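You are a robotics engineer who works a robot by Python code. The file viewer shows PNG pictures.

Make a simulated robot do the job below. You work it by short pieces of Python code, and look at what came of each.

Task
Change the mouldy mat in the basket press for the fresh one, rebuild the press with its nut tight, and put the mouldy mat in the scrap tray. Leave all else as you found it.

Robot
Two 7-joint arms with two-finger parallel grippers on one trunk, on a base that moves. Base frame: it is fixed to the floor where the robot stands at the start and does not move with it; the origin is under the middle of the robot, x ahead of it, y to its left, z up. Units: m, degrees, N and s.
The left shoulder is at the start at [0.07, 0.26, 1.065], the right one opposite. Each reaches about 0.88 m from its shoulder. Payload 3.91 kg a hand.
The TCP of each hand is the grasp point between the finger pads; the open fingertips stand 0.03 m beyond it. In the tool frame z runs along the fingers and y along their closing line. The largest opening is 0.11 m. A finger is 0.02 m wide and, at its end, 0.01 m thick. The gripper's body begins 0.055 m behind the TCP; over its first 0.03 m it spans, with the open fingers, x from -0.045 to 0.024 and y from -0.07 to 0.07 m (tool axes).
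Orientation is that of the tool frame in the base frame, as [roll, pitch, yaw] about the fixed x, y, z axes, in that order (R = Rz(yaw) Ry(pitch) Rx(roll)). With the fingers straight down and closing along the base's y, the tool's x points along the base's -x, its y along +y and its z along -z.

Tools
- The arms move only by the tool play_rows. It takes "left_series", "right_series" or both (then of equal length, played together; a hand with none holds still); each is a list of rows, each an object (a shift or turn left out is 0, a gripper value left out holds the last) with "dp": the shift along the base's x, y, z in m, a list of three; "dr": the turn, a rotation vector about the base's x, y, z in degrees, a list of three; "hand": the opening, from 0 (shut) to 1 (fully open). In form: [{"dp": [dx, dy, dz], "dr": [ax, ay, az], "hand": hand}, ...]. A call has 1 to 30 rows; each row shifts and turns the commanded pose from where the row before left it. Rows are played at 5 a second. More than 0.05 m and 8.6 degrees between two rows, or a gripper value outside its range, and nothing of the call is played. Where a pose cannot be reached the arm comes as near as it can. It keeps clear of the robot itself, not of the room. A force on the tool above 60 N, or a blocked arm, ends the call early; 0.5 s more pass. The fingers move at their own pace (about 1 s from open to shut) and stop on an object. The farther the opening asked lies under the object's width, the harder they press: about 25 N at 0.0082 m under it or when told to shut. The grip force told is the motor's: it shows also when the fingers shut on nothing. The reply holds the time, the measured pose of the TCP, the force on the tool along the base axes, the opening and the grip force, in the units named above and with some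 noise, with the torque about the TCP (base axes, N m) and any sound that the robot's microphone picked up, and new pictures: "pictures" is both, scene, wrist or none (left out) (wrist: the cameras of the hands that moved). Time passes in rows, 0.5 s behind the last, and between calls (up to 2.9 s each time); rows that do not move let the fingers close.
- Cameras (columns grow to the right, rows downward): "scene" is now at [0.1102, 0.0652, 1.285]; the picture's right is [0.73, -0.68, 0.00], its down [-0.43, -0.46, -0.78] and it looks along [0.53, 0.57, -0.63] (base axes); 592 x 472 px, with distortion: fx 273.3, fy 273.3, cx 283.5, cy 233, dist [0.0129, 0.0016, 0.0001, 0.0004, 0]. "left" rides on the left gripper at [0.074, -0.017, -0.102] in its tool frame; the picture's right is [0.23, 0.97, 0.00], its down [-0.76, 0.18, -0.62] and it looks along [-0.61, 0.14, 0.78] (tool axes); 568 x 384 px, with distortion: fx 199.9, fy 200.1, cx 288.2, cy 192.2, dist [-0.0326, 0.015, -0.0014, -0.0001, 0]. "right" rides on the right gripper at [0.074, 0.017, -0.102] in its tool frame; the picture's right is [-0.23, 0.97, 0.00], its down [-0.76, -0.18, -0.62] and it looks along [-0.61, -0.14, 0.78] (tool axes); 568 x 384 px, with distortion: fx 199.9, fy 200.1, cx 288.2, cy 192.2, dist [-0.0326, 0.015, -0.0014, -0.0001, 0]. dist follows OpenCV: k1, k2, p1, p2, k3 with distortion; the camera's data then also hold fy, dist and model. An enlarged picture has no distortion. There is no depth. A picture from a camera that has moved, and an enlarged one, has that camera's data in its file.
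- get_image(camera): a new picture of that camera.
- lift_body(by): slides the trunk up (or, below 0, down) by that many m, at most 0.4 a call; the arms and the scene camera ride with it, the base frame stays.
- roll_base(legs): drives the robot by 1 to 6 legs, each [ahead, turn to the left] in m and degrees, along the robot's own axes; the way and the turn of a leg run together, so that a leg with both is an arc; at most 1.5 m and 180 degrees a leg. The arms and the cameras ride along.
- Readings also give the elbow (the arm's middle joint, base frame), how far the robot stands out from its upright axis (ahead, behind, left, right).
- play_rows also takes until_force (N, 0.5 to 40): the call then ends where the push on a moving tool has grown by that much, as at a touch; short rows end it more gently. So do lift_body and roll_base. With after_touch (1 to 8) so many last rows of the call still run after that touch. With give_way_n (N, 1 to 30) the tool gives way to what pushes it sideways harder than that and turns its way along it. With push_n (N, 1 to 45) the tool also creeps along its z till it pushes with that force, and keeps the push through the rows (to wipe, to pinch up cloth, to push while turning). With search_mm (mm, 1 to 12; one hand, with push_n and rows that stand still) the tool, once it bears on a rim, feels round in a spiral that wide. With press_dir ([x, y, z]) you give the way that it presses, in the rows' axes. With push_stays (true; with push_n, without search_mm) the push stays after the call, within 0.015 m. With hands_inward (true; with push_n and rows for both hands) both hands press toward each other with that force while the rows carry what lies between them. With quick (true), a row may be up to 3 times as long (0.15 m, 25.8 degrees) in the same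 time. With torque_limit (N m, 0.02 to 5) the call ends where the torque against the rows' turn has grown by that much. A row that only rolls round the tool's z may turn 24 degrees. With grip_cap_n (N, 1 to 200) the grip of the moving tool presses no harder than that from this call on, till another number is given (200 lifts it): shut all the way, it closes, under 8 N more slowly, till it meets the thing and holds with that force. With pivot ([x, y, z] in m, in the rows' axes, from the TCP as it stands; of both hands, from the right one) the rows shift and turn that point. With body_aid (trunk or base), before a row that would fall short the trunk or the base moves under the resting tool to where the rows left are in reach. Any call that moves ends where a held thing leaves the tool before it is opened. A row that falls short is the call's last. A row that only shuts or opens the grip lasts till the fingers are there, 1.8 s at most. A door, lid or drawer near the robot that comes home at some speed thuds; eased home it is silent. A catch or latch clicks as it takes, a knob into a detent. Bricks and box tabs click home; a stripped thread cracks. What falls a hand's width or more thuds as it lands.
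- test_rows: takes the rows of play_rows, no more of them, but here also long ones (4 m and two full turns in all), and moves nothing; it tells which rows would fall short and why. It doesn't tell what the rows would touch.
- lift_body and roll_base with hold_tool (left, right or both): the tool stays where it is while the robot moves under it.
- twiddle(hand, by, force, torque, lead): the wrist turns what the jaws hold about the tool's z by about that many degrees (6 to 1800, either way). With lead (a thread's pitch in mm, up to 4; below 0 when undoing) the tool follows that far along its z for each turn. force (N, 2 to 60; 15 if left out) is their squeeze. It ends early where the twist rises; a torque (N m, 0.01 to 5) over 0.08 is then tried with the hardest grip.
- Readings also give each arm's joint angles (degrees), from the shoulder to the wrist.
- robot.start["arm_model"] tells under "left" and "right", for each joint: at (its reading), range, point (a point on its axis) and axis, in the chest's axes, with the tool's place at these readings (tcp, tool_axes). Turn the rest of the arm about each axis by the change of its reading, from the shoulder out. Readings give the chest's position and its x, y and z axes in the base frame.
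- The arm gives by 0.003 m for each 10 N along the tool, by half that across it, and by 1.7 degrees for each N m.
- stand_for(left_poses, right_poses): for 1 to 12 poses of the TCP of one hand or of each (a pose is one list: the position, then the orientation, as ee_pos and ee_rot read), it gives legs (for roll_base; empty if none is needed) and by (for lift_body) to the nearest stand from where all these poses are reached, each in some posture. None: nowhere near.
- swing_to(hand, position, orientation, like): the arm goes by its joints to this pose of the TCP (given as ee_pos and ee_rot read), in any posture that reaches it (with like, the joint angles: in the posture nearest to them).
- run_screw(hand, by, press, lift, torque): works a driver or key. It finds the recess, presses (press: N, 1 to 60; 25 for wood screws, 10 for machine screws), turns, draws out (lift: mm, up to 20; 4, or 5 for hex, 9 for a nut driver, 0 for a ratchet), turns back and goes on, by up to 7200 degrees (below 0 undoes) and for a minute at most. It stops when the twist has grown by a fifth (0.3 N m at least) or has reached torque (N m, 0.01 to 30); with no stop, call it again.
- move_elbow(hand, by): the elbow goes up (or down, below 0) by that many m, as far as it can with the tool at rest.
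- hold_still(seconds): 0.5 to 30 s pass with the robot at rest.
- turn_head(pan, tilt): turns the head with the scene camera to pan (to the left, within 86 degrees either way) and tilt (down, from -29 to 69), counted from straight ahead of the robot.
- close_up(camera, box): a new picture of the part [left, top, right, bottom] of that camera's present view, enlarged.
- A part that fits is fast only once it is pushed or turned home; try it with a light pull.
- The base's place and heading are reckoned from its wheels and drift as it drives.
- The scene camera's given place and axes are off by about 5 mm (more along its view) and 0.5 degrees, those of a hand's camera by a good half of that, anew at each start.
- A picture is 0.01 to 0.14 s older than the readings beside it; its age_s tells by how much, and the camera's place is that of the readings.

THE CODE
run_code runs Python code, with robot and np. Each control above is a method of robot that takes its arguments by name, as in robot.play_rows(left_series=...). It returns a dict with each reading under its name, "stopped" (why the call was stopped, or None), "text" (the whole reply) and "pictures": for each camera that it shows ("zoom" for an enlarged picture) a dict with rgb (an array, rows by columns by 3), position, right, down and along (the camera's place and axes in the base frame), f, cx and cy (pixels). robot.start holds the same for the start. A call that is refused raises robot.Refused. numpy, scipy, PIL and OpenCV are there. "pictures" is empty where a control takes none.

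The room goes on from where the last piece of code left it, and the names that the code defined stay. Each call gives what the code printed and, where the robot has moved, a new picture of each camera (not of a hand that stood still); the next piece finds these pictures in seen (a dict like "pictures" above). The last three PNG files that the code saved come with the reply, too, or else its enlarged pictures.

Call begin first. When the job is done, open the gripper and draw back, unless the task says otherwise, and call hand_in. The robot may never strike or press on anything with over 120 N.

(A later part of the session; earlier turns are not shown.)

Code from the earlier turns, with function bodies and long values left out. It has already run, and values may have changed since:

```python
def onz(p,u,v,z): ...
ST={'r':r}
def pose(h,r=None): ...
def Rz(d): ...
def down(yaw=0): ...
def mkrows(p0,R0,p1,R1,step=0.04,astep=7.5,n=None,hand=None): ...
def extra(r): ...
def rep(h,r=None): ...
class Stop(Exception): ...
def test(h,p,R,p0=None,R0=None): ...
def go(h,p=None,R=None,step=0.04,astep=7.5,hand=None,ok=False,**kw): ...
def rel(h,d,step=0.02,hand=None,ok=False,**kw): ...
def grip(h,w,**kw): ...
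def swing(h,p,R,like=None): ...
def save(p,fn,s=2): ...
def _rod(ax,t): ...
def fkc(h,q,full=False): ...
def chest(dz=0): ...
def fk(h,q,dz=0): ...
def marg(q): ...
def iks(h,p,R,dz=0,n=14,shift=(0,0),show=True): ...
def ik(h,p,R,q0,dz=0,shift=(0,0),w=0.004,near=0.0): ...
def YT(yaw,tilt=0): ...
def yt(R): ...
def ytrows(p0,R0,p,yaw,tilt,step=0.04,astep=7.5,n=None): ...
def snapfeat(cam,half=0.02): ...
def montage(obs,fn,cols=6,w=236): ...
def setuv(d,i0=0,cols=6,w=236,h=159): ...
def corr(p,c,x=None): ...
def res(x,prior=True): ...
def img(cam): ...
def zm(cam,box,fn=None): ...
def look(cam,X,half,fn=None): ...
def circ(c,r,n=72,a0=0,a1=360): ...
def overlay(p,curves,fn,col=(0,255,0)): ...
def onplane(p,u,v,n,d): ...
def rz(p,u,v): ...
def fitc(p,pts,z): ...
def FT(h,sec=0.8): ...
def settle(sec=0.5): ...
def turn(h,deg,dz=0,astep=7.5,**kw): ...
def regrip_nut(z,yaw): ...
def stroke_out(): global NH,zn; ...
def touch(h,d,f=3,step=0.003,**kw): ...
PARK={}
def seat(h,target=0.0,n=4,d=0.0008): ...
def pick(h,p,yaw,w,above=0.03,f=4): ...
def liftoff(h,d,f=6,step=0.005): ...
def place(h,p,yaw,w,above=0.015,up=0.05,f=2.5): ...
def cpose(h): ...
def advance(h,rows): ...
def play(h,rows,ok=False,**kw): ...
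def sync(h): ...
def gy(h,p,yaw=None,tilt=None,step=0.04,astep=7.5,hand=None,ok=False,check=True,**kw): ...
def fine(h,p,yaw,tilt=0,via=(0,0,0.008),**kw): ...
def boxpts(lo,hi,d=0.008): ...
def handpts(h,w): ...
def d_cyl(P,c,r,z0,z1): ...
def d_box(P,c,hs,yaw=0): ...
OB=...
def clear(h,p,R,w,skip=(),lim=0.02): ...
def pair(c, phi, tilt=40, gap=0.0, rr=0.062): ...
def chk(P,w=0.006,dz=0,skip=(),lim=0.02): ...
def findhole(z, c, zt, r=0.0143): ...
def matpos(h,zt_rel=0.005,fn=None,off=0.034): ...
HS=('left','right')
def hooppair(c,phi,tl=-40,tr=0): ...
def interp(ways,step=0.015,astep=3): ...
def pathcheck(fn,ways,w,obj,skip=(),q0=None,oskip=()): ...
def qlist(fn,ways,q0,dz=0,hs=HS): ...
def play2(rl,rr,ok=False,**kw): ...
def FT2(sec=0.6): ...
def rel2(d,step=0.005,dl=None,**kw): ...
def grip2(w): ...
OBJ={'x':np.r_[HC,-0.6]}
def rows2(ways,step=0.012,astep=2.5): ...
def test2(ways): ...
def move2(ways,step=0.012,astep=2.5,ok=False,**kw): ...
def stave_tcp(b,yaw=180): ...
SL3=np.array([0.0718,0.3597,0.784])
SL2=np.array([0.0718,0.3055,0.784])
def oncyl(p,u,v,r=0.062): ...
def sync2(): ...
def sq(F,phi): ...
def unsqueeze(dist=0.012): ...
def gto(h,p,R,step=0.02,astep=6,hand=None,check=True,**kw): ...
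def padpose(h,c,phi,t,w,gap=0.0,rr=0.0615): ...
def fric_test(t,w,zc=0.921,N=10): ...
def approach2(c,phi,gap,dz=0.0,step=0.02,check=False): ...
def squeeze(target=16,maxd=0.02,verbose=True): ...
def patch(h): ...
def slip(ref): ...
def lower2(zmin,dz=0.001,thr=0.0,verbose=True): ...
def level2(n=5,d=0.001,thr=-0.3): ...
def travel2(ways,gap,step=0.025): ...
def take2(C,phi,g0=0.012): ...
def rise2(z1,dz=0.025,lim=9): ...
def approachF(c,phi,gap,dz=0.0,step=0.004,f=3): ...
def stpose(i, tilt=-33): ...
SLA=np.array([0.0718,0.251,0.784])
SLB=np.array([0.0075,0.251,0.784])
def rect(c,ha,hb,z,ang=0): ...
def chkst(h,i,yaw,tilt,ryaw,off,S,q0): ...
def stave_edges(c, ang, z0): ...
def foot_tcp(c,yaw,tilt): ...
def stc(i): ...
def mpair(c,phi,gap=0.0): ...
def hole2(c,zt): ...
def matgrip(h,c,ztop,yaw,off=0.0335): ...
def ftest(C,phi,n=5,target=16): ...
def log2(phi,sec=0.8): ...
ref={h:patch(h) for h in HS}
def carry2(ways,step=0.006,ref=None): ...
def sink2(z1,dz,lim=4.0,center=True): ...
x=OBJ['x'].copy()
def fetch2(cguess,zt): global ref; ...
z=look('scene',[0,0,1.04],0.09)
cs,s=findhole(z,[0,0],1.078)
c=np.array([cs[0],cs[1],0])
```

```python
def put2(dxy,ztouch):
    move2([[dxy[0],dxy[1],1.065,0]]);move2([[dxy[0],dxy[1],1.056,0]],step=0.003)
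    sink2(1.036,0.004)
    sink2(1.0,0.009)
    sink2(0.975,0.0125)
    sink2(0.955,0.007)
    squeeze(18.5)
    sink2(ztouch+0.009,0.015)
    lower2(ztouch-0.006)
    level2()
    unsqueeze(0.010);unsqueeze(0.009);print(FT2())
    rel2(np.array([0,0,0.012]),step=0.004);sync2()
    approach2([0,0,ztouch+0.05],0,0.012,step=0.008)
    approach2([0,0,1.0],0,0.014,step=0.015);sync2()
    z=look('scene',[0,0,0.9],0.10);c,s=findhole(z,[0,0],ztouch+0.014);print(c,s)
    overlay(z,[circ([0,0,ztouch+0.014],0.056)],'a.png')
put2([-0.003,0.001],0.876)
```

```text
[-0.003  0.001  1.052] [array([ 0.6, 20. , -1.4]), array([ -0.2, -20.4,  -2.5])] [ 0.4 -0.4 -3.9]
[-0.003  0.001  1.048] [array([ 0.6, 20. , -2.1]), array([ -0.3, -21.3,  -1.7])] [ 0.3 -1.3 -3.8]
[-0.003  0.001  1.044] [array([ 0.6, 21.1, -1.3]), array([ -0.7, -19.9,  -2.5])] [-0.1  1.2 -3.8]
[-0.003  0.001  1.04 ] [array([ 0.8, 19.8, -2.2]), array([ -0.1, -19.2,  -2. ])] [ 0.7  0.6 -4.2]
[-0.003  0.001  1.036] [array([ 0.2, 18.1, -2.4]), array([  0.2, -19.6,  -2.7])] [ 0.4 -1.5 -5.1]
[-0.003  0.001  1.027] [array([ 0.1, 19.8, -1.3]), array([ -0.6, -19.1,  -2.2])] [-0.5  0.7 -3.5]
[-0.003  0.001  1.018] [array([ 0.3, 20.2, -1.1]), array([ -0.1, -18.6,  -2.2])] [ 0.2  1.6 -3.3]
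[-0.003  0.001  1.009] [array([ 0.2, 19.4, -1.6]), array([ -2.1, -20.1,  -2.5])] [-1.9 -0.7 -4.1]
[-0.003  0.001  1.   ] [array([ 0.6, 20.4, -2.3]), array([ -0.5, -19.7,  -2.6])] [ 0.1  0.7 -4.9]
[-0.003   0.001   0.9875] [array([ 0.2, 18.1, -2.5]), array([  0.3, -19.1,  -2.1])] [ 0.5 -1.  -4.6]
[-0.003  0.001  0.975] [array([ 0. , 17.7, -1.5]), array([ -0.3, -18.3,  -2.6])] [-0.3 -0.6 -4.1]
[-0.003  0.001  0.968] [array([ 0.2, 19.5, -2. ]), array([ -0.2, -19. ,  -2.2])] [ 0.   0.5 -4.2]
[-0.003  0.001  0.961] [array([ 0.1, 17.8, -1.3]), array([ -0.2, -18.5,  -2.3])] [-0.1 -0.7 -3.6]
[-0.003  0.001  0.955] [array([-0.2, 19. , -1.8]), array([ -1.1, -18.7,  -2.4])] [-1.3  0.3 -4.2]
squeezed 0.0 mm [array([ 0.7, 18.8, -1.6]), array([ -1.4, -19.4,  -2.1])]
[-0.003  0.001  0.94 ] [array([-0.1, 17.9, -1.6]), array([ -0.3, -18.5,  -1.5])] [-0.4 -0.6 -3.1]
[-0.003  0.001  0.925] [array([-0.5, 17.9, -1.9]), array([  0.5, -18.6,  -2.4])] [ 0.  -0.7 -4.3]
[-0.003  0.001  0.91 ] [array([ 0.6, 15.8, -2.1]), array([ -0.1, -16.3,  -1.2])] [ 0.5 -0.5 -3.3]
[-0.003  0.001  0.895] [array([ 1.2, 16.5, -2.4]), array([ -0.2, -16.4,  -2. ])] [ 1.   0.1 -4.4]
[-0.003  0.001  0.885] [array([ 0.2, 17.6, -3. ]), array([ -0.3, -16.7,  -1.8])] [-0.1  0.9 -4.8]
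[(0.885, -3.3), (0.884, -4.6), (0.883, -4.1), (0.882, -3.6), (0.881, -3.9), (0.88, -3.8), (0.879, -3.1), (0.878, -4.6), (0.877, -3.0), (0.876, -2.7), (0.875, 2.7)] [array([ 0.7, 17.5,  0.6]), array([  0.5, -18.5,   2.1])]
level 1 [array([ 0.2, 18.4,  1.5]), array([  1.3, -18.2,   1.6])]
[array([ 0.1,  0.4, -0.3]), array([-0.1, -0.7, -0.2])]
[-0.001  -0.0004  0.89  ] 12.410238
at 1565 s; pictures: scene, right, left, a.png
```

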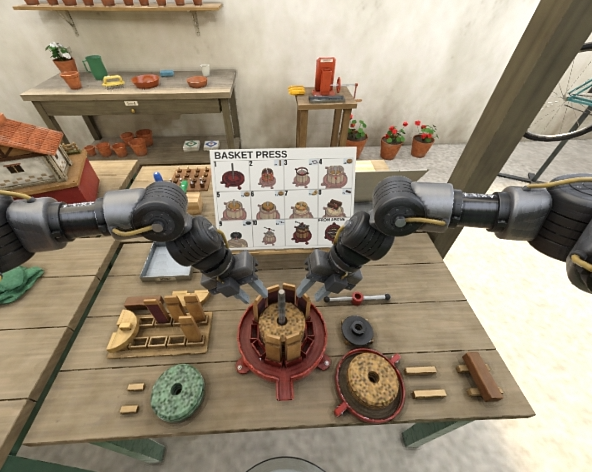

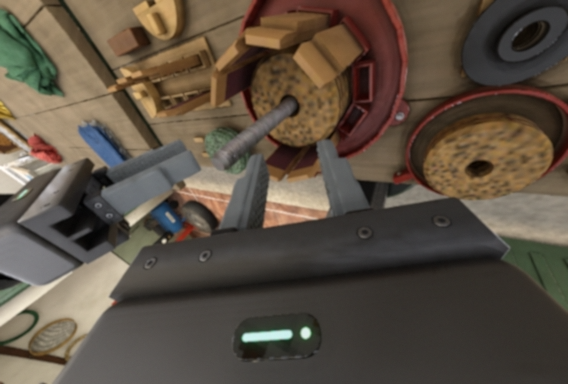

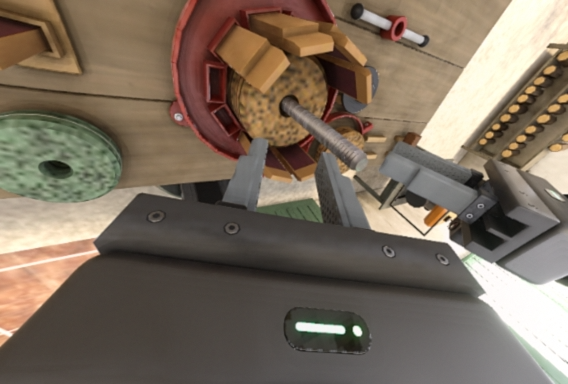

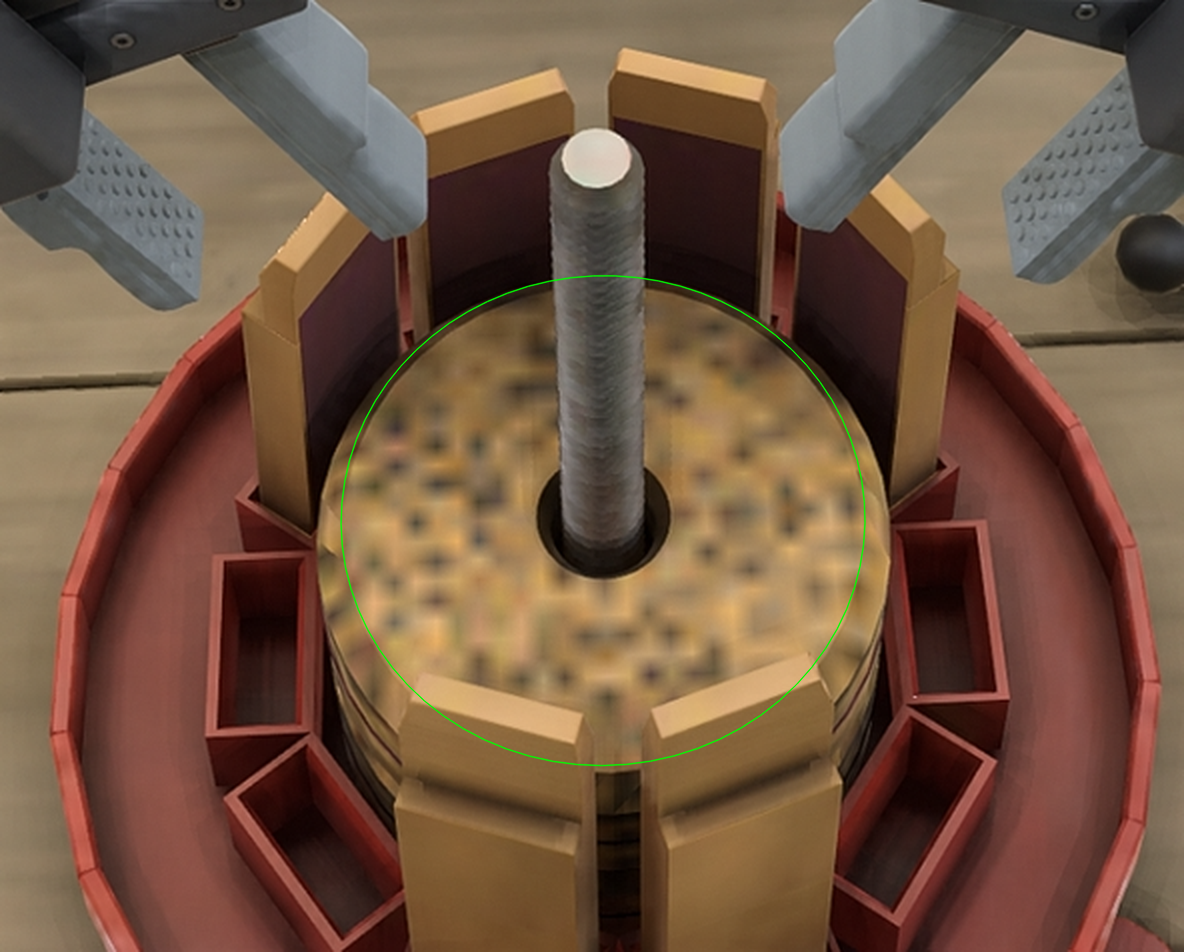

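```python
fetch2([-0.1271,-0.225],0.818)
squeeze(20)
carry2([[-0.127,-0.224,0.85,24],[-0.127,-0.224,0.89,24],[-0.125,-0.224,0.93,22],[-0.125,-0.224,0.975,17],[-0.10,-0.21,1.02,8],[-0.04,-0.13,1.065,0],[0,0,1.065,0]],ref=ref)
XH=hole2([0,0],1.078)
z=look('scene',[0,0,1.04],0.09)
cs,s=findhole(z,[0,0],1.078);print(cs,s)
c=np.array([cs[0],cs[1],0]);overlay(z,[circ(c+[0,0,1.078],0.056),circ(c+[0,0,1.072],0.062),circ(c+[0,0,1.078],0.0143)],'a.png')
```

```text
left [-0.1261 -0.2266  0.818 ] 14.869555
right [-0.1257 -0.225   0.818 ] 14.842748
tri [-0.1257 -0.2255  0.8187] [0.0005, 0.0005]
[array([-0.2, -0.2, -0.4]), array([ 0.7, -0.1,  0.4])]
[array([ 0.5, -0.2, -0.2]), array([-0.9, -1. ,  0.1])]
squeezed 12.7 mm [array([-7.8, 15.5,  4.4]), array([  7.1, -14.6,   2.3])]
squeezed 1.8 mm [array([-10.3,  19.8,   6. ]), array([  7.7, -18. ,   1.4])]
[([-0.3, 18.8, 0.7], 0.02, 0.8388, 0.0409), ([0.2, -20.5, -1.2], -0.07, 0.8414, 0.0421)] [(0.1, 0.1, 0.99), (0.3, -0.2, 0.97)]
[([-0.3, 19.0, -1.8], 0.0, 0.8401, 0.0411), ([-0.5, -18.8, -1.5], -0.06, 0.8413, 0.042)] [(-0.1, 0.2, 0.99), (0.3, -0.2, 0.98)]
[([-0.1, 20.7, -2.7], 0.0, 0.8414, 0.0412), ([0.8, -19.7, -1.7], -0.08, 0.8457, 0.0418)] [(-0.5, -0.1, 0.99), (0.0, 0.1, 0.97)]
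[([0.6, 19.4, -1.6], 0.02, 0.8444, 0.0416), ([-0.2, -19.9, -1.4], -0.04, 0.8477, 0.0423)] [(-0.3, 0.0, 0.99), (0.0, -0.1, 0.98)]
squeezed 0.0 mm [array([-8.3, 17.7, -2.4]), array([  7.7, -17.2,  -0.8])]
[0, 0, 0.008, 0] [([-0.1, 20.3, -2.7], 0.03, 0.8521, 0.0417), ([-0.6, -19.4, -1.7], -0.08, 0.8553, 0.0423)] [(-0.4, 0.0, 0.99), (0.1, -0.1, 0.96)]
[0, 0, 0, 0] [([0.1, 18.8, -3.3], 0.03, 0.8439, 0.0416), ([-0.1, -18.6, -1.1], -0.06, 0.847, 0.0419)] [(-0.3, -0.1, 0.99), (-0.1, 0.1, 0.97)]
[0.006, 0.006, 0.004, -2] [([0.0, 20.0, -1.7], 0.0, 0.8479, 0.0417), ([-0.9, -21.0, -1.7], -0.04, 0.8522, 0.042)] [(-0.5, -0.3, 0.99), (-0.2, -0.3, 0.96)]
[0, 0, 0.002, 0] [([0.7, 20.4, -2.5], 0.03, 0.846, 0.0418), ([0.2, -20.0, -0.4], -0.05, 0.849, 0.0422)] [(-0.4, -0.1, 0.99), (0.3, -0.6, 0.97)]
squeezed 0.0 mm [array([-8.4, 19. , -2.7]), array([  8.1, -19. ,  -1.7])]
[-0.127 -0.224  0.85  24.   ] [([0.1, 20.2, -1.5], 0.0, 0.8835, 0.0418), ([-0.2, -20.7, -2.3], -0.09, 0.8852, 0.0422)] [(-0.3, -0.1, 0.99), (0.3, -0.5, 0.96)]
[-0.127 -0.224  0.89  24.   ] [([-0.1, 20.7, -1.8], -0.02, 0.9247, 0.0418), ([-0.3, -21.5, -1.3], -0.06, 0.9236, 0.0426)] [(-0.3, 0.1, 0.99), (0.6, -1.1, 0.9)]
[-0.125 -0.224  0.93  22.   ] [([0.0, 21.1, -3.3], 0.01, 0.963, 0.0415), ([-0.2, -22.1, -1.9], -0.06, 0.966, 0.0425)] [(-0.4, 0.1, 0.99), (0.7, -0.9, 0.92)]
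[-0.125 -0.224  0.975 17.   ] [([-0.0, 21.1, -2.1], -0.01, 1.0075, 0.0418), ([-0.2, -21.3, -2.2], -0.06, 1.01, 0.0422)] [(-0.5, 0.1, 0.99), (0.3, -0.3, 0.93)]
[-0.1  -0.21  1.02  8.  ] [([-0.2, 20.6, -2.0], 0.02, 1.0536, 0.0415), ([-0.2, -20.9, -1.8], -0.1, 1.0564, 0.0423)] [(-0.3, 0.5, 0.99), (-15.3, 15.5, 0.82)]
[-0.04  -0.13   1.065  0.   ] [([0.1, 20.5, -1.3], 0.03, 1.0975, 0.0413), ([-0.3, -21.0, -1.6], -0.07, 1.1, 0.0422)] [(0.2, 0.5, 0.99), (-15.3, 15.4, 0.82)]
[0.    0.    1.065 0.   ] [([-0.8, 21.2, -1.7], 0.05, 1.1002, 0.0416), ([0.6, -20.3, -2.8], -0.11, 1.0982, 0.0424)] [(-0.2, 0.1, 0.99), (0.6, -0.1, 0.9)]
left [ 0.0014 -0.0024  1.078 ] 6.136568
right [ 0.0012 -0.002   1.078 ] 7.511216
tri [ 0.0014 -0.0022  1.0782] [0.0001, 0.0001]
[ 0.0026 -0.002   1.078 ] 12.816522
at 1626 s; pictures: scene, right, left, a.png
```

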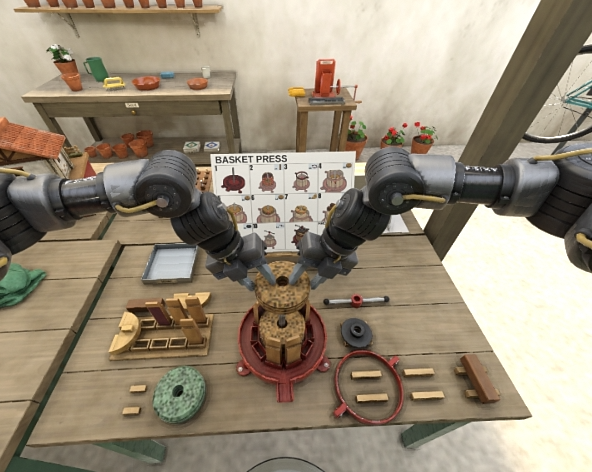

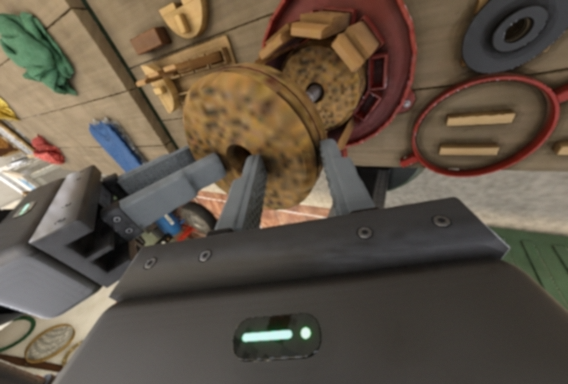

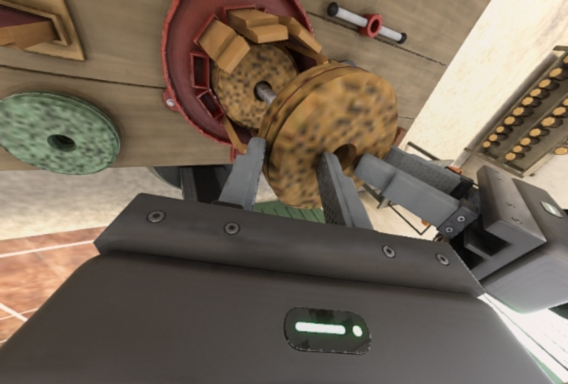

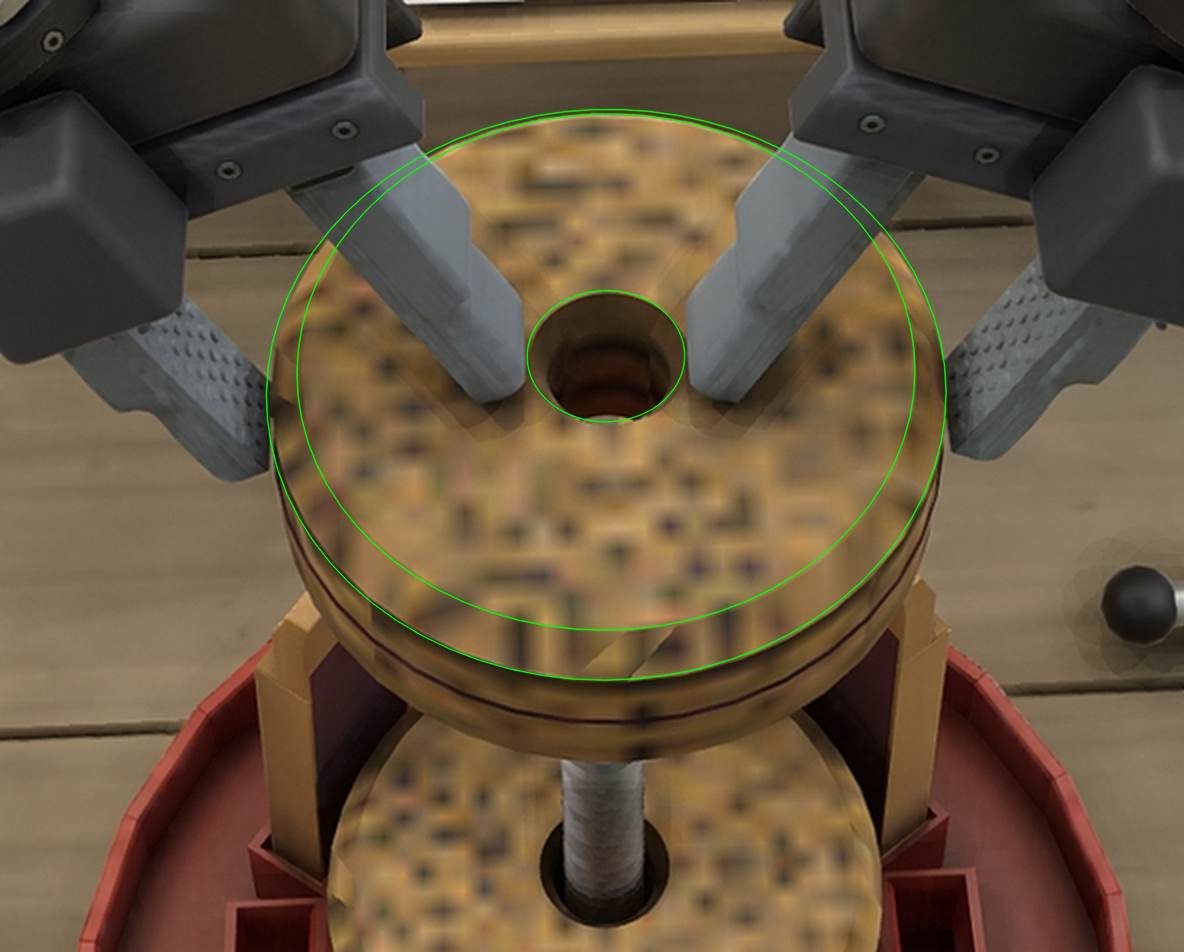

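```python
put2([-0.0018,0.002],0.916)
```

```text
[-0.0018  0.002   1.052 ] [array([-0.9, 19.3, -1.1]), array([  0.6, -19.7,  -1.8])] [-0.3 -0.4 -2.9]
[-0.0018  0.002   1.048 ] [array([ 0.1, 18.4, -2.8]), array([  0.5, -17.9,  -1.7])] [ 0.6  0.5 -4.5]
[-0.0018  0.002   1.044 ] [array([ 0.4, 18.2, -2.1]), array([  1.1, -18.4,  -2. ])] [ 1.5 -0.2 -4.1]
[-0.0018  0.002   1.04  ] [array([ 0.6, 18.4, -1.5]), array([  0.6, -18.2,  -2. ])] [ 1.2  0.2 -3.5]
[-0.0018  0.002   1.036 ] [array([-0.1, 18.4, -1.6]), array([ -0.8, -18.3,  -1.9])] [-0.9  0.1 -3.5]
[-0.0018  0.002   1.027 ] [array([-0.2, 18. , -2. ]), array([  0.1, -19. ,  -1.5])] [-0.1 -1.  -3.5]
[-0.0018  0.002   1.018 ] [array([ 0.1, 19. , -1.7]), array([  1.2, -19.7,  -2.2])] [ 1.3 -0.7 -3.9]
[-0.0018  0.002   1.009 ] [array([-1.1, 19.9, -1.6]), array([ -0.6, -20.7,  -0.9])] [-1.7 -0.8 -2.5]
[-0.0018  0.002   1.    ] [array([-0.5, 19.8, -1.9]), array([ -0.9, -19.2,  -1.6])] [-1.4  0.6 -3.5]
[-0.0018  0.002   0.9875] [array([ 1.1, 19. , -1.5]), array([  0. , -18.9,  -2.8])] [ 1.1  0.1 -4.3]
[-0.0018  0.002   0.975 ] [array([-0.5, 18.4, -1.4]), array([ -1. , -18.3,  -2.4])] [-1.5  0.1 -3.8]
[-0.0018  0.002   0.968 ] [array([ 0.6, 19.2, -2. ]), array([  1. , -19.1,  -2.2])] [ 1.6  0.1 -4.2]
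[-0.0018  0.002   0.961 ] [array([-0. , 17.5, -2.5]), array([ -0.8, -18.8,  -1.1])] [-0.8 -1.3 -3.6]
[-0.0018  0.002   0.955 ] [array([-0. , 17.8, -1.4]), array([  0.2, -17.7,  -1.7])] [ 0.2  0.1 -3.1]
squeezed 0.0 mm [array([-0.3, 17.6, -2.6]), array([  1.1, -18.4,  -1.8])]
[-0.0018  0.002   0.94  ] [array([ 0.5, 17.6, -2.3]), array([ -0.6, -17.8,  -1.8])] [-0.1 -0.2 -4.1]
[-0.0018  0.002   0.925 ] [array([-0.6, 18.2, -1.7]), array([  0.9, -17.9,  -2.7])] [ 0.3  0.3 -4.4]
[(0.925, -4.5), (0.924, -2.5), (0.923, -4.0), (0.922, -3.4), (0.921, -3.9), (0.92, -3.1), (0.919, -2.3), (0.918, -4.5), (0.917, -4.7), (0.916, -1.8), (0.915, -1.3), (0.914, 5.0)] [array([-0.8, 18.5,  0.5]), array([ -0.2, -18.1,   4.5])]
level 0 [array([-1.1, 17.5,  0.8]), array([ -1.2, -19.2,   3.1])]
[array([ 0.3,  0.1, -0.4]), array([-0.2,  0.5, -0.9])]
[-0.002  -0.0002  0.93  ] 12.143996
at 1671 s; pictures: scene, right, left, a.png
```

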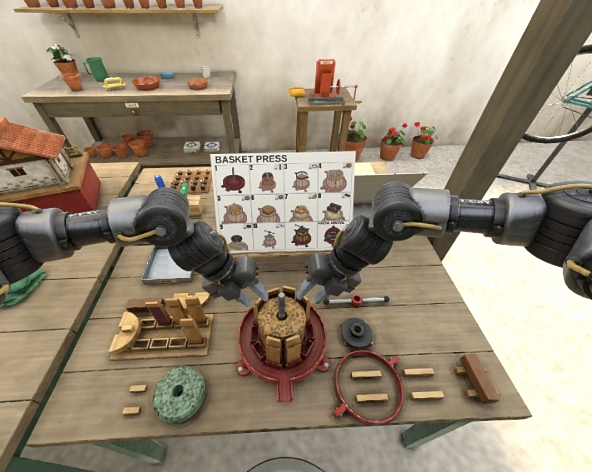

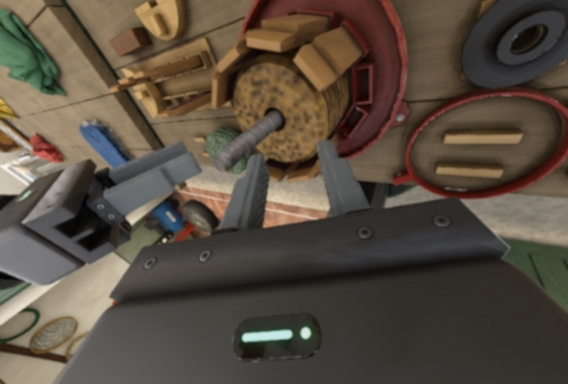

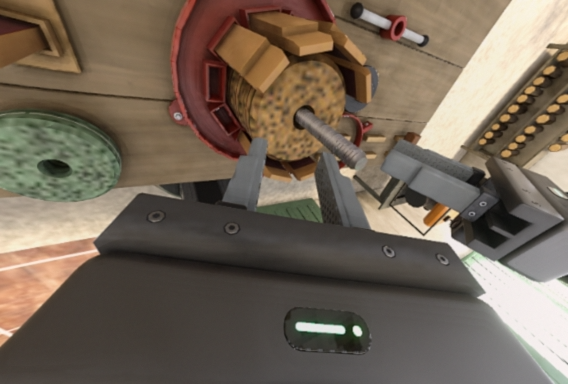

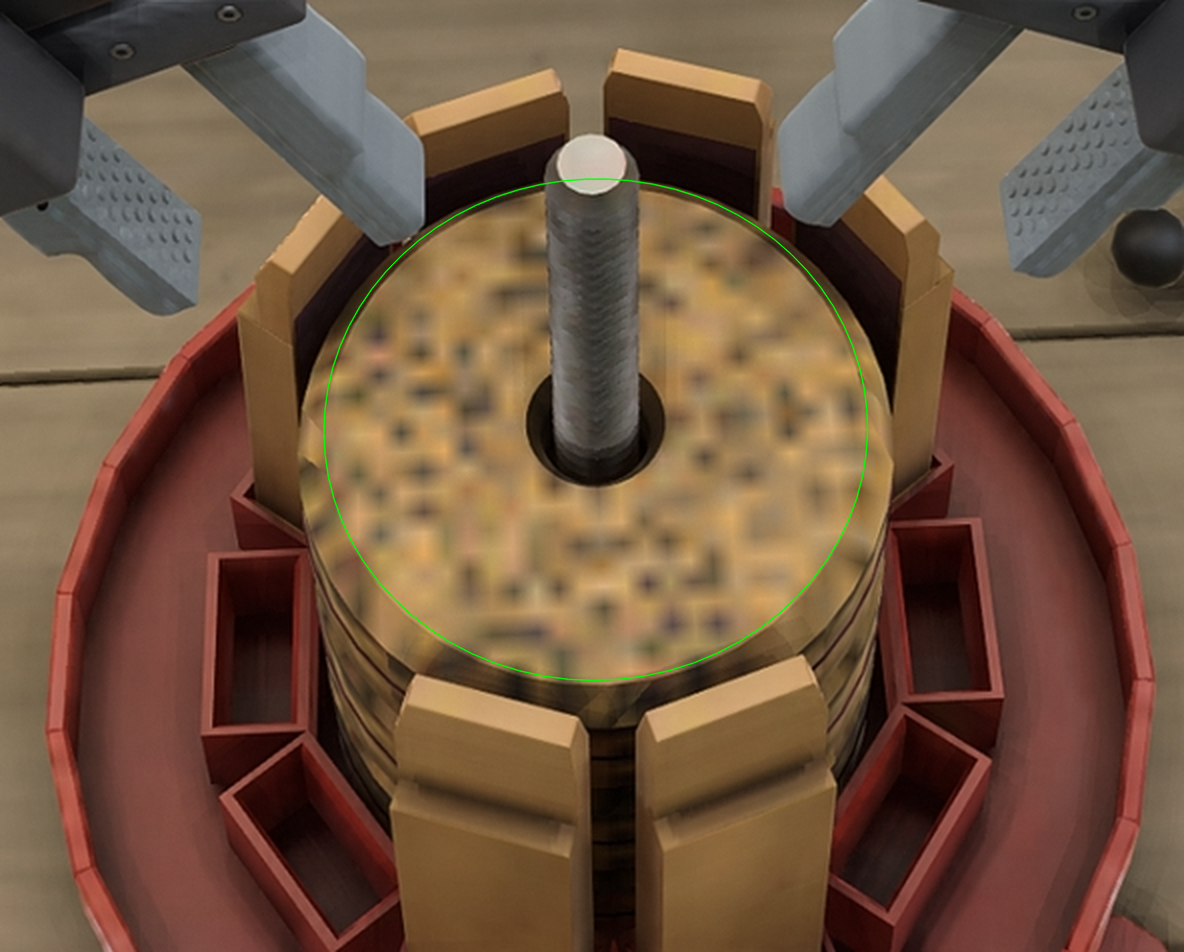

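```python
OB['mats']=lambda P:d_cyl(P,[0,0],0.058,0.81,0.93)
del OB['fresh']
RK={'st0':SL3,'st5':SL2,'st1':SLA,'st4':SLB}
def chk2(i,yaw,tilt,ryaw,S,q0=np.array([73,30,-106,90,-45,-5,-30.]),h='left'):
    ang=90+36*i;tip=Rz(ang)@np.array([0.074,0,0.9375])+0.003*np.sign(tilt)*Rz(yaw)@np.array([1,0,0.])
    p=tip-YT(yaw,tilt)@[0,0,0.03];o=[];q=q0
    for dz in (0,0.06,0.16):
        q,e=ik(h,p+[0,0,dz],YT(yaw,tilt),q);o.append(round(marg(q)) if e<1e-3 else -1)
    pr=np.array([S[0],S[1],0.894])+0.003*np.sign(tilt)*Rz(ryaw)@np.array([1,0,0.])-YT(ryaw,tilt)@[0,0,0.03]
    for k in np.linspace(0,1,6): q,e=ik(h,(1-k)*(p+[0,0,0.16])+k*(pr+[0,0,0.15]),YT(yaw+k*(ryaw-yaw),tilt),q);o.append(round(marg(q)) if e<1e-3 else -1)
    q,e=ik(h,pr,YT(ryaw,tilt),q);o.append(round(marg(q)) if e<1e-3 else -1)
    print(h,i,yaw,tilt,ryaw,p.round(4),o,q.round(0));print('   ',clear(h,p,YT(yaw,tilt),0.022,skip=('st%d'%i,'hoop')),clear(h,pr,YT(ryaw,tilt),0.022,skip=('rs%d'%i,)))
for t in (33,28):
    chk2(0,180,t,90,SL3);chk2(5,180,t,90,SL2);chk2(4,144,t,90,SLB)
```

```text
left 0 180 33 90 [0.0133 0.074  0.9627] [12, 15, 15, 15, 6, 2, 2, 4, 6, 10] [  83.   15. -134.   71.  -74.   -8. -116.]
    [(0.002, 'fing', 'mats'), (0.006, 'fing', 'st9'), (0.012, 'body', 'spindle')] [(0.015, 'fing', 'rs5')]
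left 5 180 33 90 [ 0.0133 -0.074   0.9627] [-1, -1, 1, 1, -1, -1, 1, 4, 6, 9] [  83.    8. -135.   69.  -75.   -3. -111.]
    [(0.002, 'fing', 'mats'), (0.006, 'fing', 'st6'), (0.012, 'body', 'spindle')] [(0.016, 'fing', 'rs1')]
left 4 144 33 90 [-0.0327 -0.0677  0.9627] [-1, -1, -1, -1, -1, 3, 10, 9, 8, 9] [  86.    2. -138.   84.  -75.   -2.  -93.]
    [(0.002, 'fing', 'mats'), (0.012, 'body', 'spindle'), (0.014, 'fing', 'st3')] [(0.013, 'cam', 'st9')]
left 0 180 28 90 [0.0111 0.074  0.964 ] [18, 19, 20, 20, 12, 8, 7, 7, 9, 12] [  84.   19. -130.   74.  -72.   -8. -118.]
    [(0.003, 'fing', 'mats'), (0.004, 'body', 'spindle'), (0.008, 'fing', 'st9')] [(0.017, 'fing', 'rs5')]
left 5 180 28 90 [ 0.0111 -0.074   0.964 ] [-1, -1, 2, 2, 4, 5, 7, 8, 9, 11] [  84.   12. -132.   73.  -73.   -5. -113.]
    [(0.003, 'fing', 'mats'), (0.004, 'body', 'spindle'), (0.008, 'fing', 'st6')] [(0.018, 'fing', 'rs1')]
left 4 144 28 90 [-0.0345 -0.0664  0.964 ] [-1, -1, -1, -1, 1, 8, 13, 12, 10, 11] [  86.    7. -135.   88.  -73.   -5.  -94.]
    [(0.003, 'fing', 'mats'), (0.004, 'body', 'spindle'), (0.013, 'fing', 'st3')] []
at 1671 s; pictures: none, as the robot has not moved
```

```python
approach2([0,0,1.06],0,0.05,step=0.015)
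gto('right',*padpose('right',[-0.05,-0.24,1.07],0,27,0.032,0),step=0.03)
gy('left',[0.0,0.25,1.08],140,-15,step=0.03,hand=0.022)
def pickstave(name,yaw,tilt,dz=0.0):
    p=PARK[name][0]+[0,0,dz]
    gy('left',p+[0,0,0.10],yaw,tilt,step=0.03,hand=0.022)
    fine('left',p+[0,0,0.03],yaw,tilt)
    r=touch('left',[0,0,-0.03],f=3,step=0.005)
    if r['stopped']: rep('left');raise Stop('touch')
    settle();sync('left');gy('left',p,yaw,tilt,check=False)
    grip('left',0);F,T=FT('left',.6);print(F.round(1),T.round(2));sync('left');rep('left')
    z0=cpose('left')[0][2]
    liftoff('left',0.022);sync('left');settle();sync('left')
    return z0
z0=pickstave('st0',90,-33)
zs=look('scene',[SL3[0],SL3[1],0.79],0.035);overlay(zs,[rect(SL3,0.0075,0.018,0.792),rect(SL3,0.01,0.0205,0.784)],'b.png')
```

```text
[-1.  -0.3 -0.4] [-0.01  0.01  0.01]
left p [0.0704 0.3723 0.9212] z [-0.003 -0.548 -0.837] y [-1.     0.003  0.001] F [-1.  -0.3 -0.4] T [-0.01  0.01  0.01] open 0.008 grip 24.7 q [74.7, 50.7, -108.0, 69.8, -44.1, 30.9, -152.6]
lifted [ 0.4 -0.3  0.3] [ 0.02  0.   -0.01] 0.008
at 1689 s; pictures: scene, right, left, b.png
```

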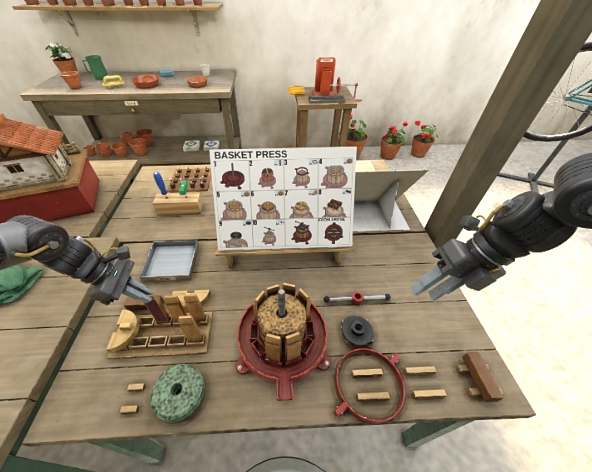

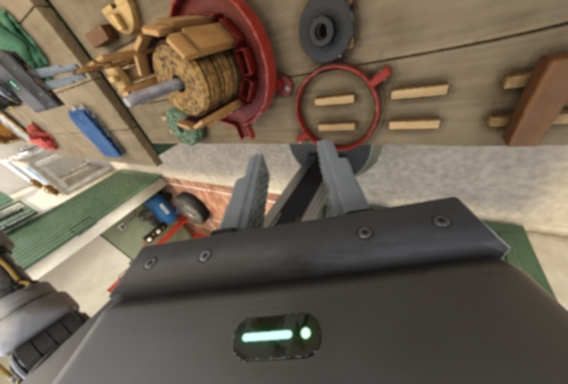

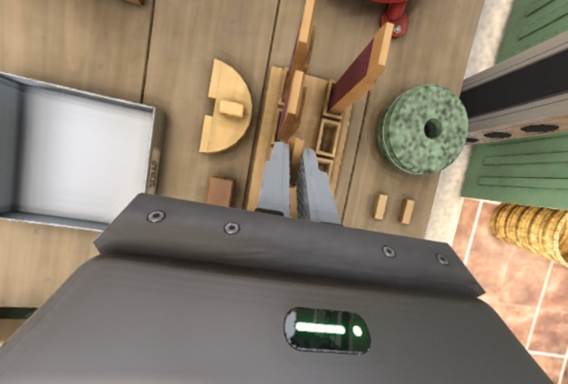

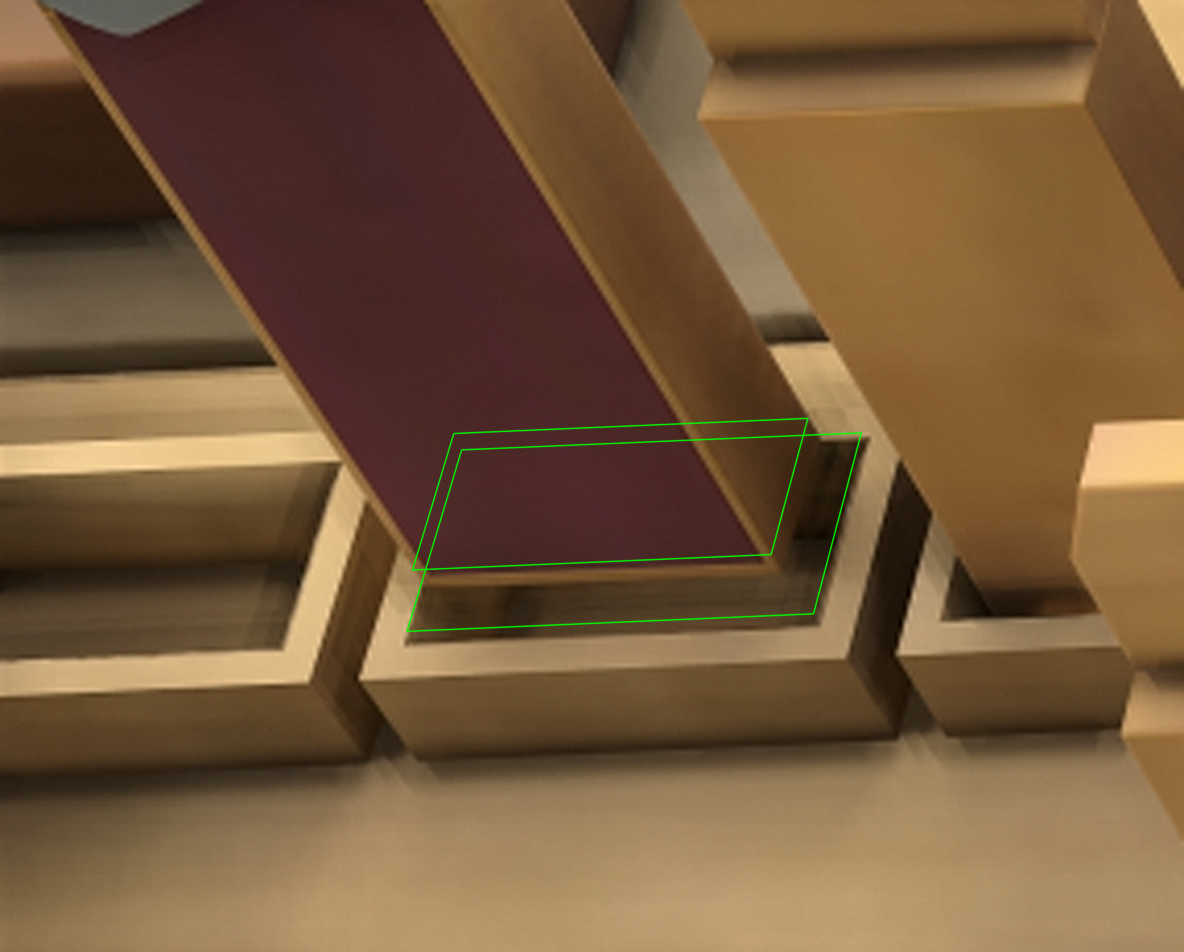

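```python
def footfrom(zs,uvL,uvR,zf):
    A=onz(zs,*uvL,zf);B=onz(zs,*uvR,zf);print('corners',A.round(4),B.round(4),np.linalg.norm(A-B).round(4))
    c=(A+B)/2+[0.0075,0,0];p,R=cpose('left');return R.T@(c-p)
FO=footfrom(zs,(423,586),(781,571),0.792);print(FO,YT(90,-33)@FO)
def sock(i): return Rz(90+36*i)@np.array([0.0769,0.0003,0.])
def sock_rect(i,z=0.835): return rect(sock(i),0.0093,0.0195,z,90+36*i)
del OB['rs0']
rel('left',[0,0,0.13],step=0.02)
gy('left',foot_tcp([0.03,0.22,0.935],130,-33),130,-33,step=0.02)
gy('left',foot_tcp([0.0,0.15,0.90],180,-33),180,-33,step=0.02)
fine('left',foot_tcp([0.0,0.12,0.845],180,-33),180,-33)
zs=look('scene',[0,0.10,0.85],0.06);overlay(zs,[rect([0,0.12],0.018,0.0075,0.845),sock_rect(0)],'b.png')
zl=look('left',[0,0.10,0.85],0.06);overlay(zl,[rect([0,0.12],0.018,0.0075,0.845),sock_rect(0),sock_rect(1)],'a.png')
```

```text
corners [0.0624 0.3761 0.792 ] [0.0624 0.3402 0.792 ] 0.0359
[-0.0693 -0.0003  0.1333] [ 0.0003 -0.0145 -0.1495]
at 1698 s; pictures: scene, left, b.png, a.png
```

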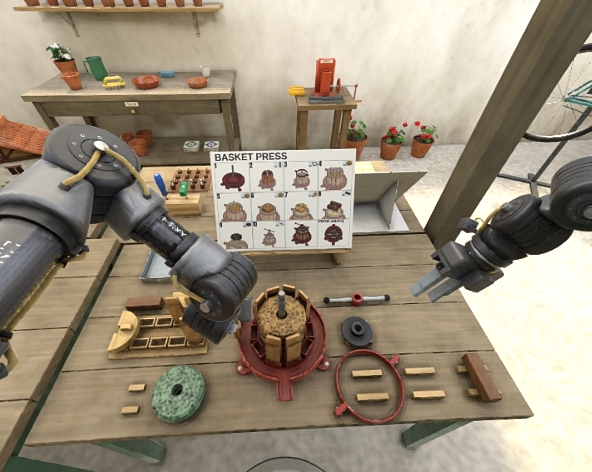

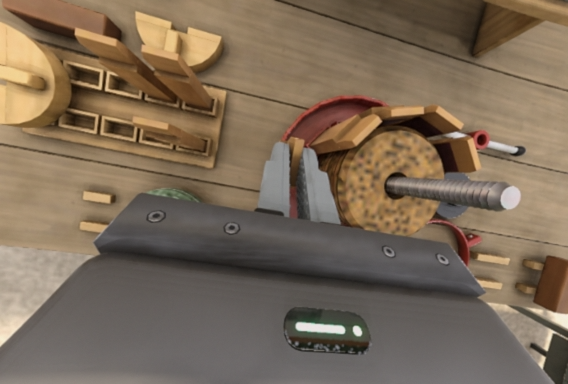

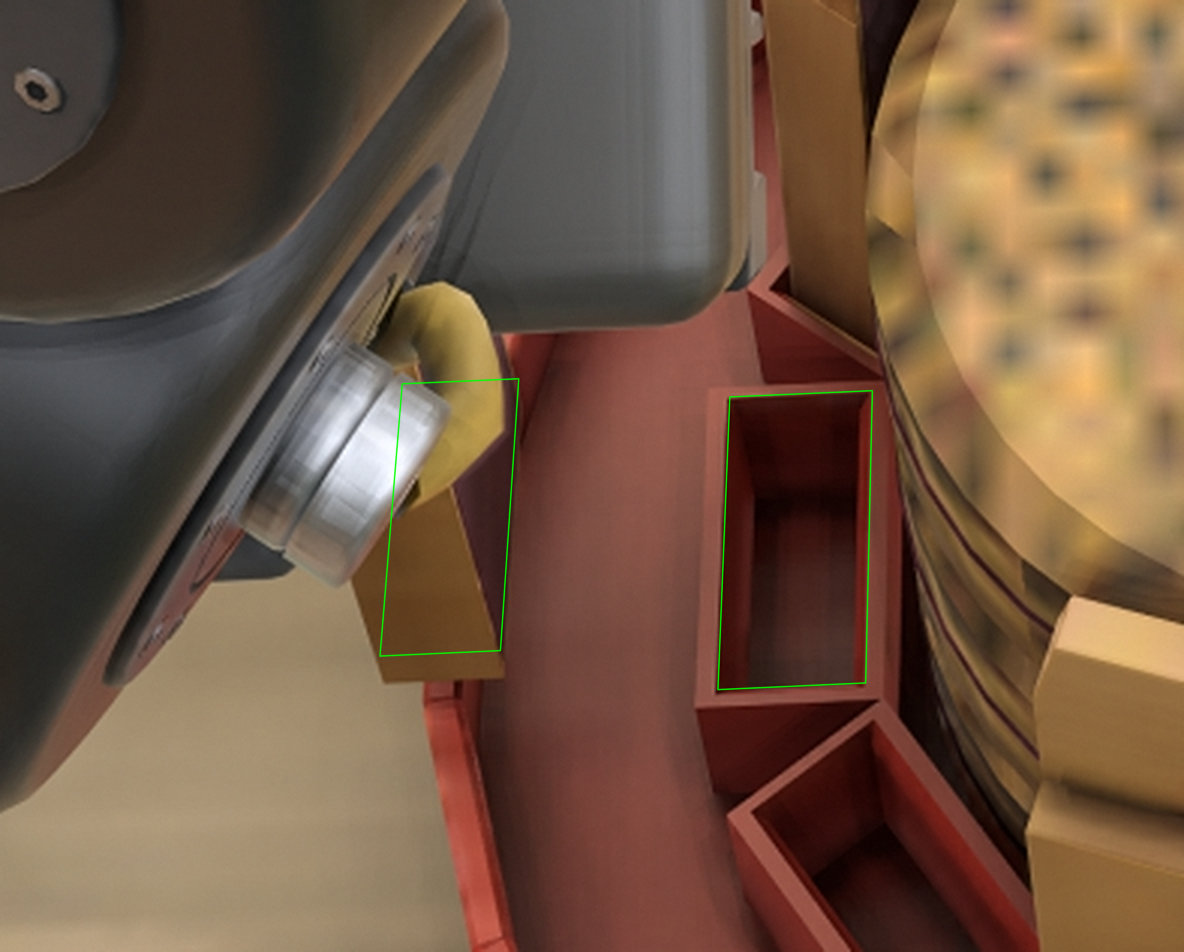

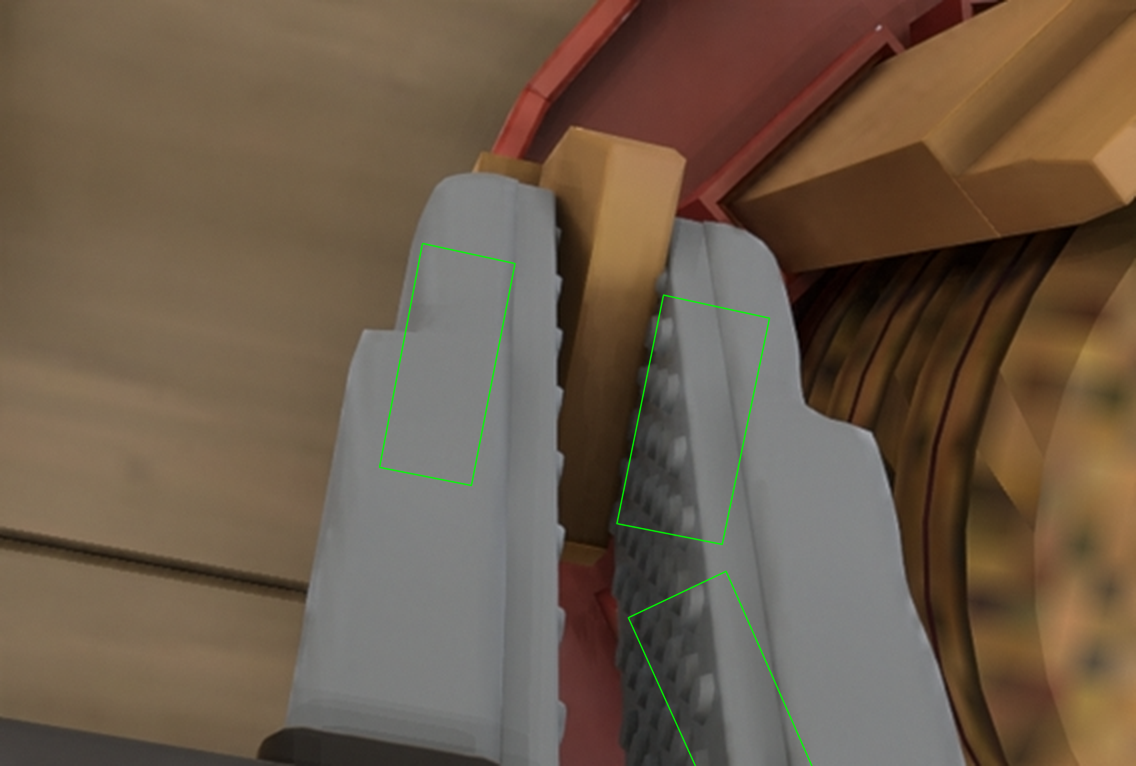

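```python
S=sock(0)
gy('left',foot_tcp([S[0]+0.002,S[1]+0.008,0.845],180,-33),180,-33,step=0.008);settle();sync('left')
p0=cpose('left')[0]
r=touch('left',[0,0,-0.014],f=2,step=0.0015);settle();d=np.mean([pose('left',settle())[0] for k in range(3)],0)-p0
print(r['stopped'],d,FT('left',.5))
rel('left',[0,0,0.0015]);rel('left',[0,-0.008,0],step=0.003);settle()
zs=look('scene',[S[0]-0.008,S[1],0.838],0.03,'b.png')
```

```text
stopped in row 6 (left hand): the force on the tool changed by as much as was asked; the commanded pose now lies on the row's line, as far along as the tool got [-0.0003  0.0002 -0.0049] (array([ 0.1579, -0.1583,  0.9   ]), array([-0.0127, -0.0063,  0.01  ]))
at 1706 s; pictures: scene, left, b.png
```

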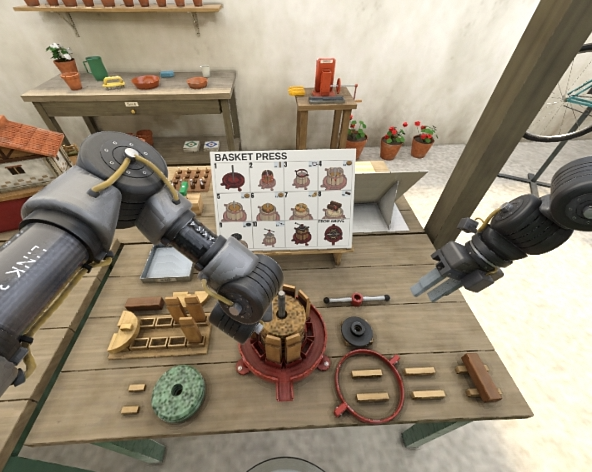

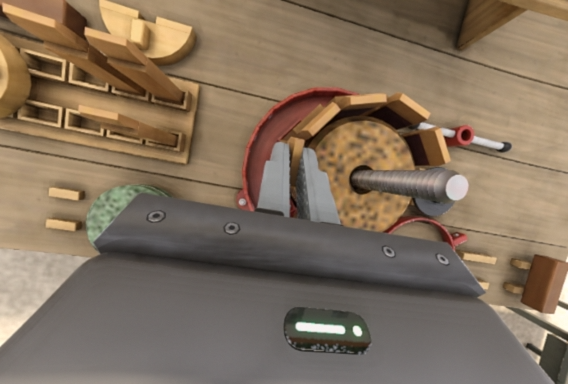

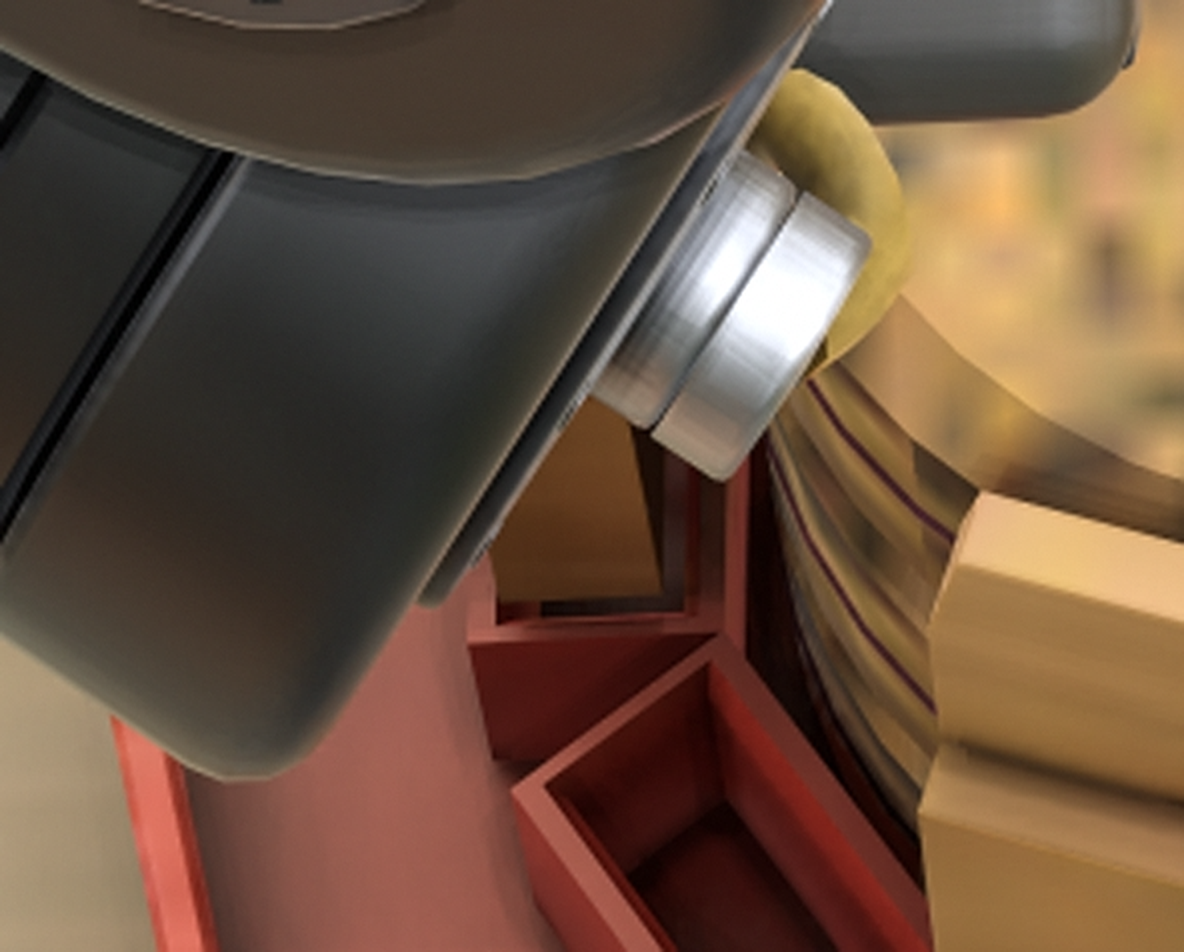

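```python
rel('left',[0,-0.0016,0]);settle()
zs=look('scene',[S[0]-0.008,S[1],0.838],0.03,'b.png')
def insert(h='left',depth=0.032):
    p0=cpose(h)[0]
    r=touch(h,[0,0,-depth],f=2.5,step=0.002);P=np.mean([pose(h,settle())[0] for k in range(2)],0)
    print(r['stopped'],'moved',(P-p0).round(4),'at',P.round(4),FT(h,.5));return (P-p0)[2]
insert()
```

```text
stopped in row 5 (left hand): the force on the tool changed by as much as was asked; the commanded pose now lies on the row's line, as far along as the tool got moved [-0.0006 -0.0002 -0.0049] at [-0.0129  0.0745  0.9838] (array([0.6966, 0.8214, 0.1   ]), array([ 0.0442, -0.0253,  0.    ]))
at 1711 s; pictures: scene, left, b.png
```

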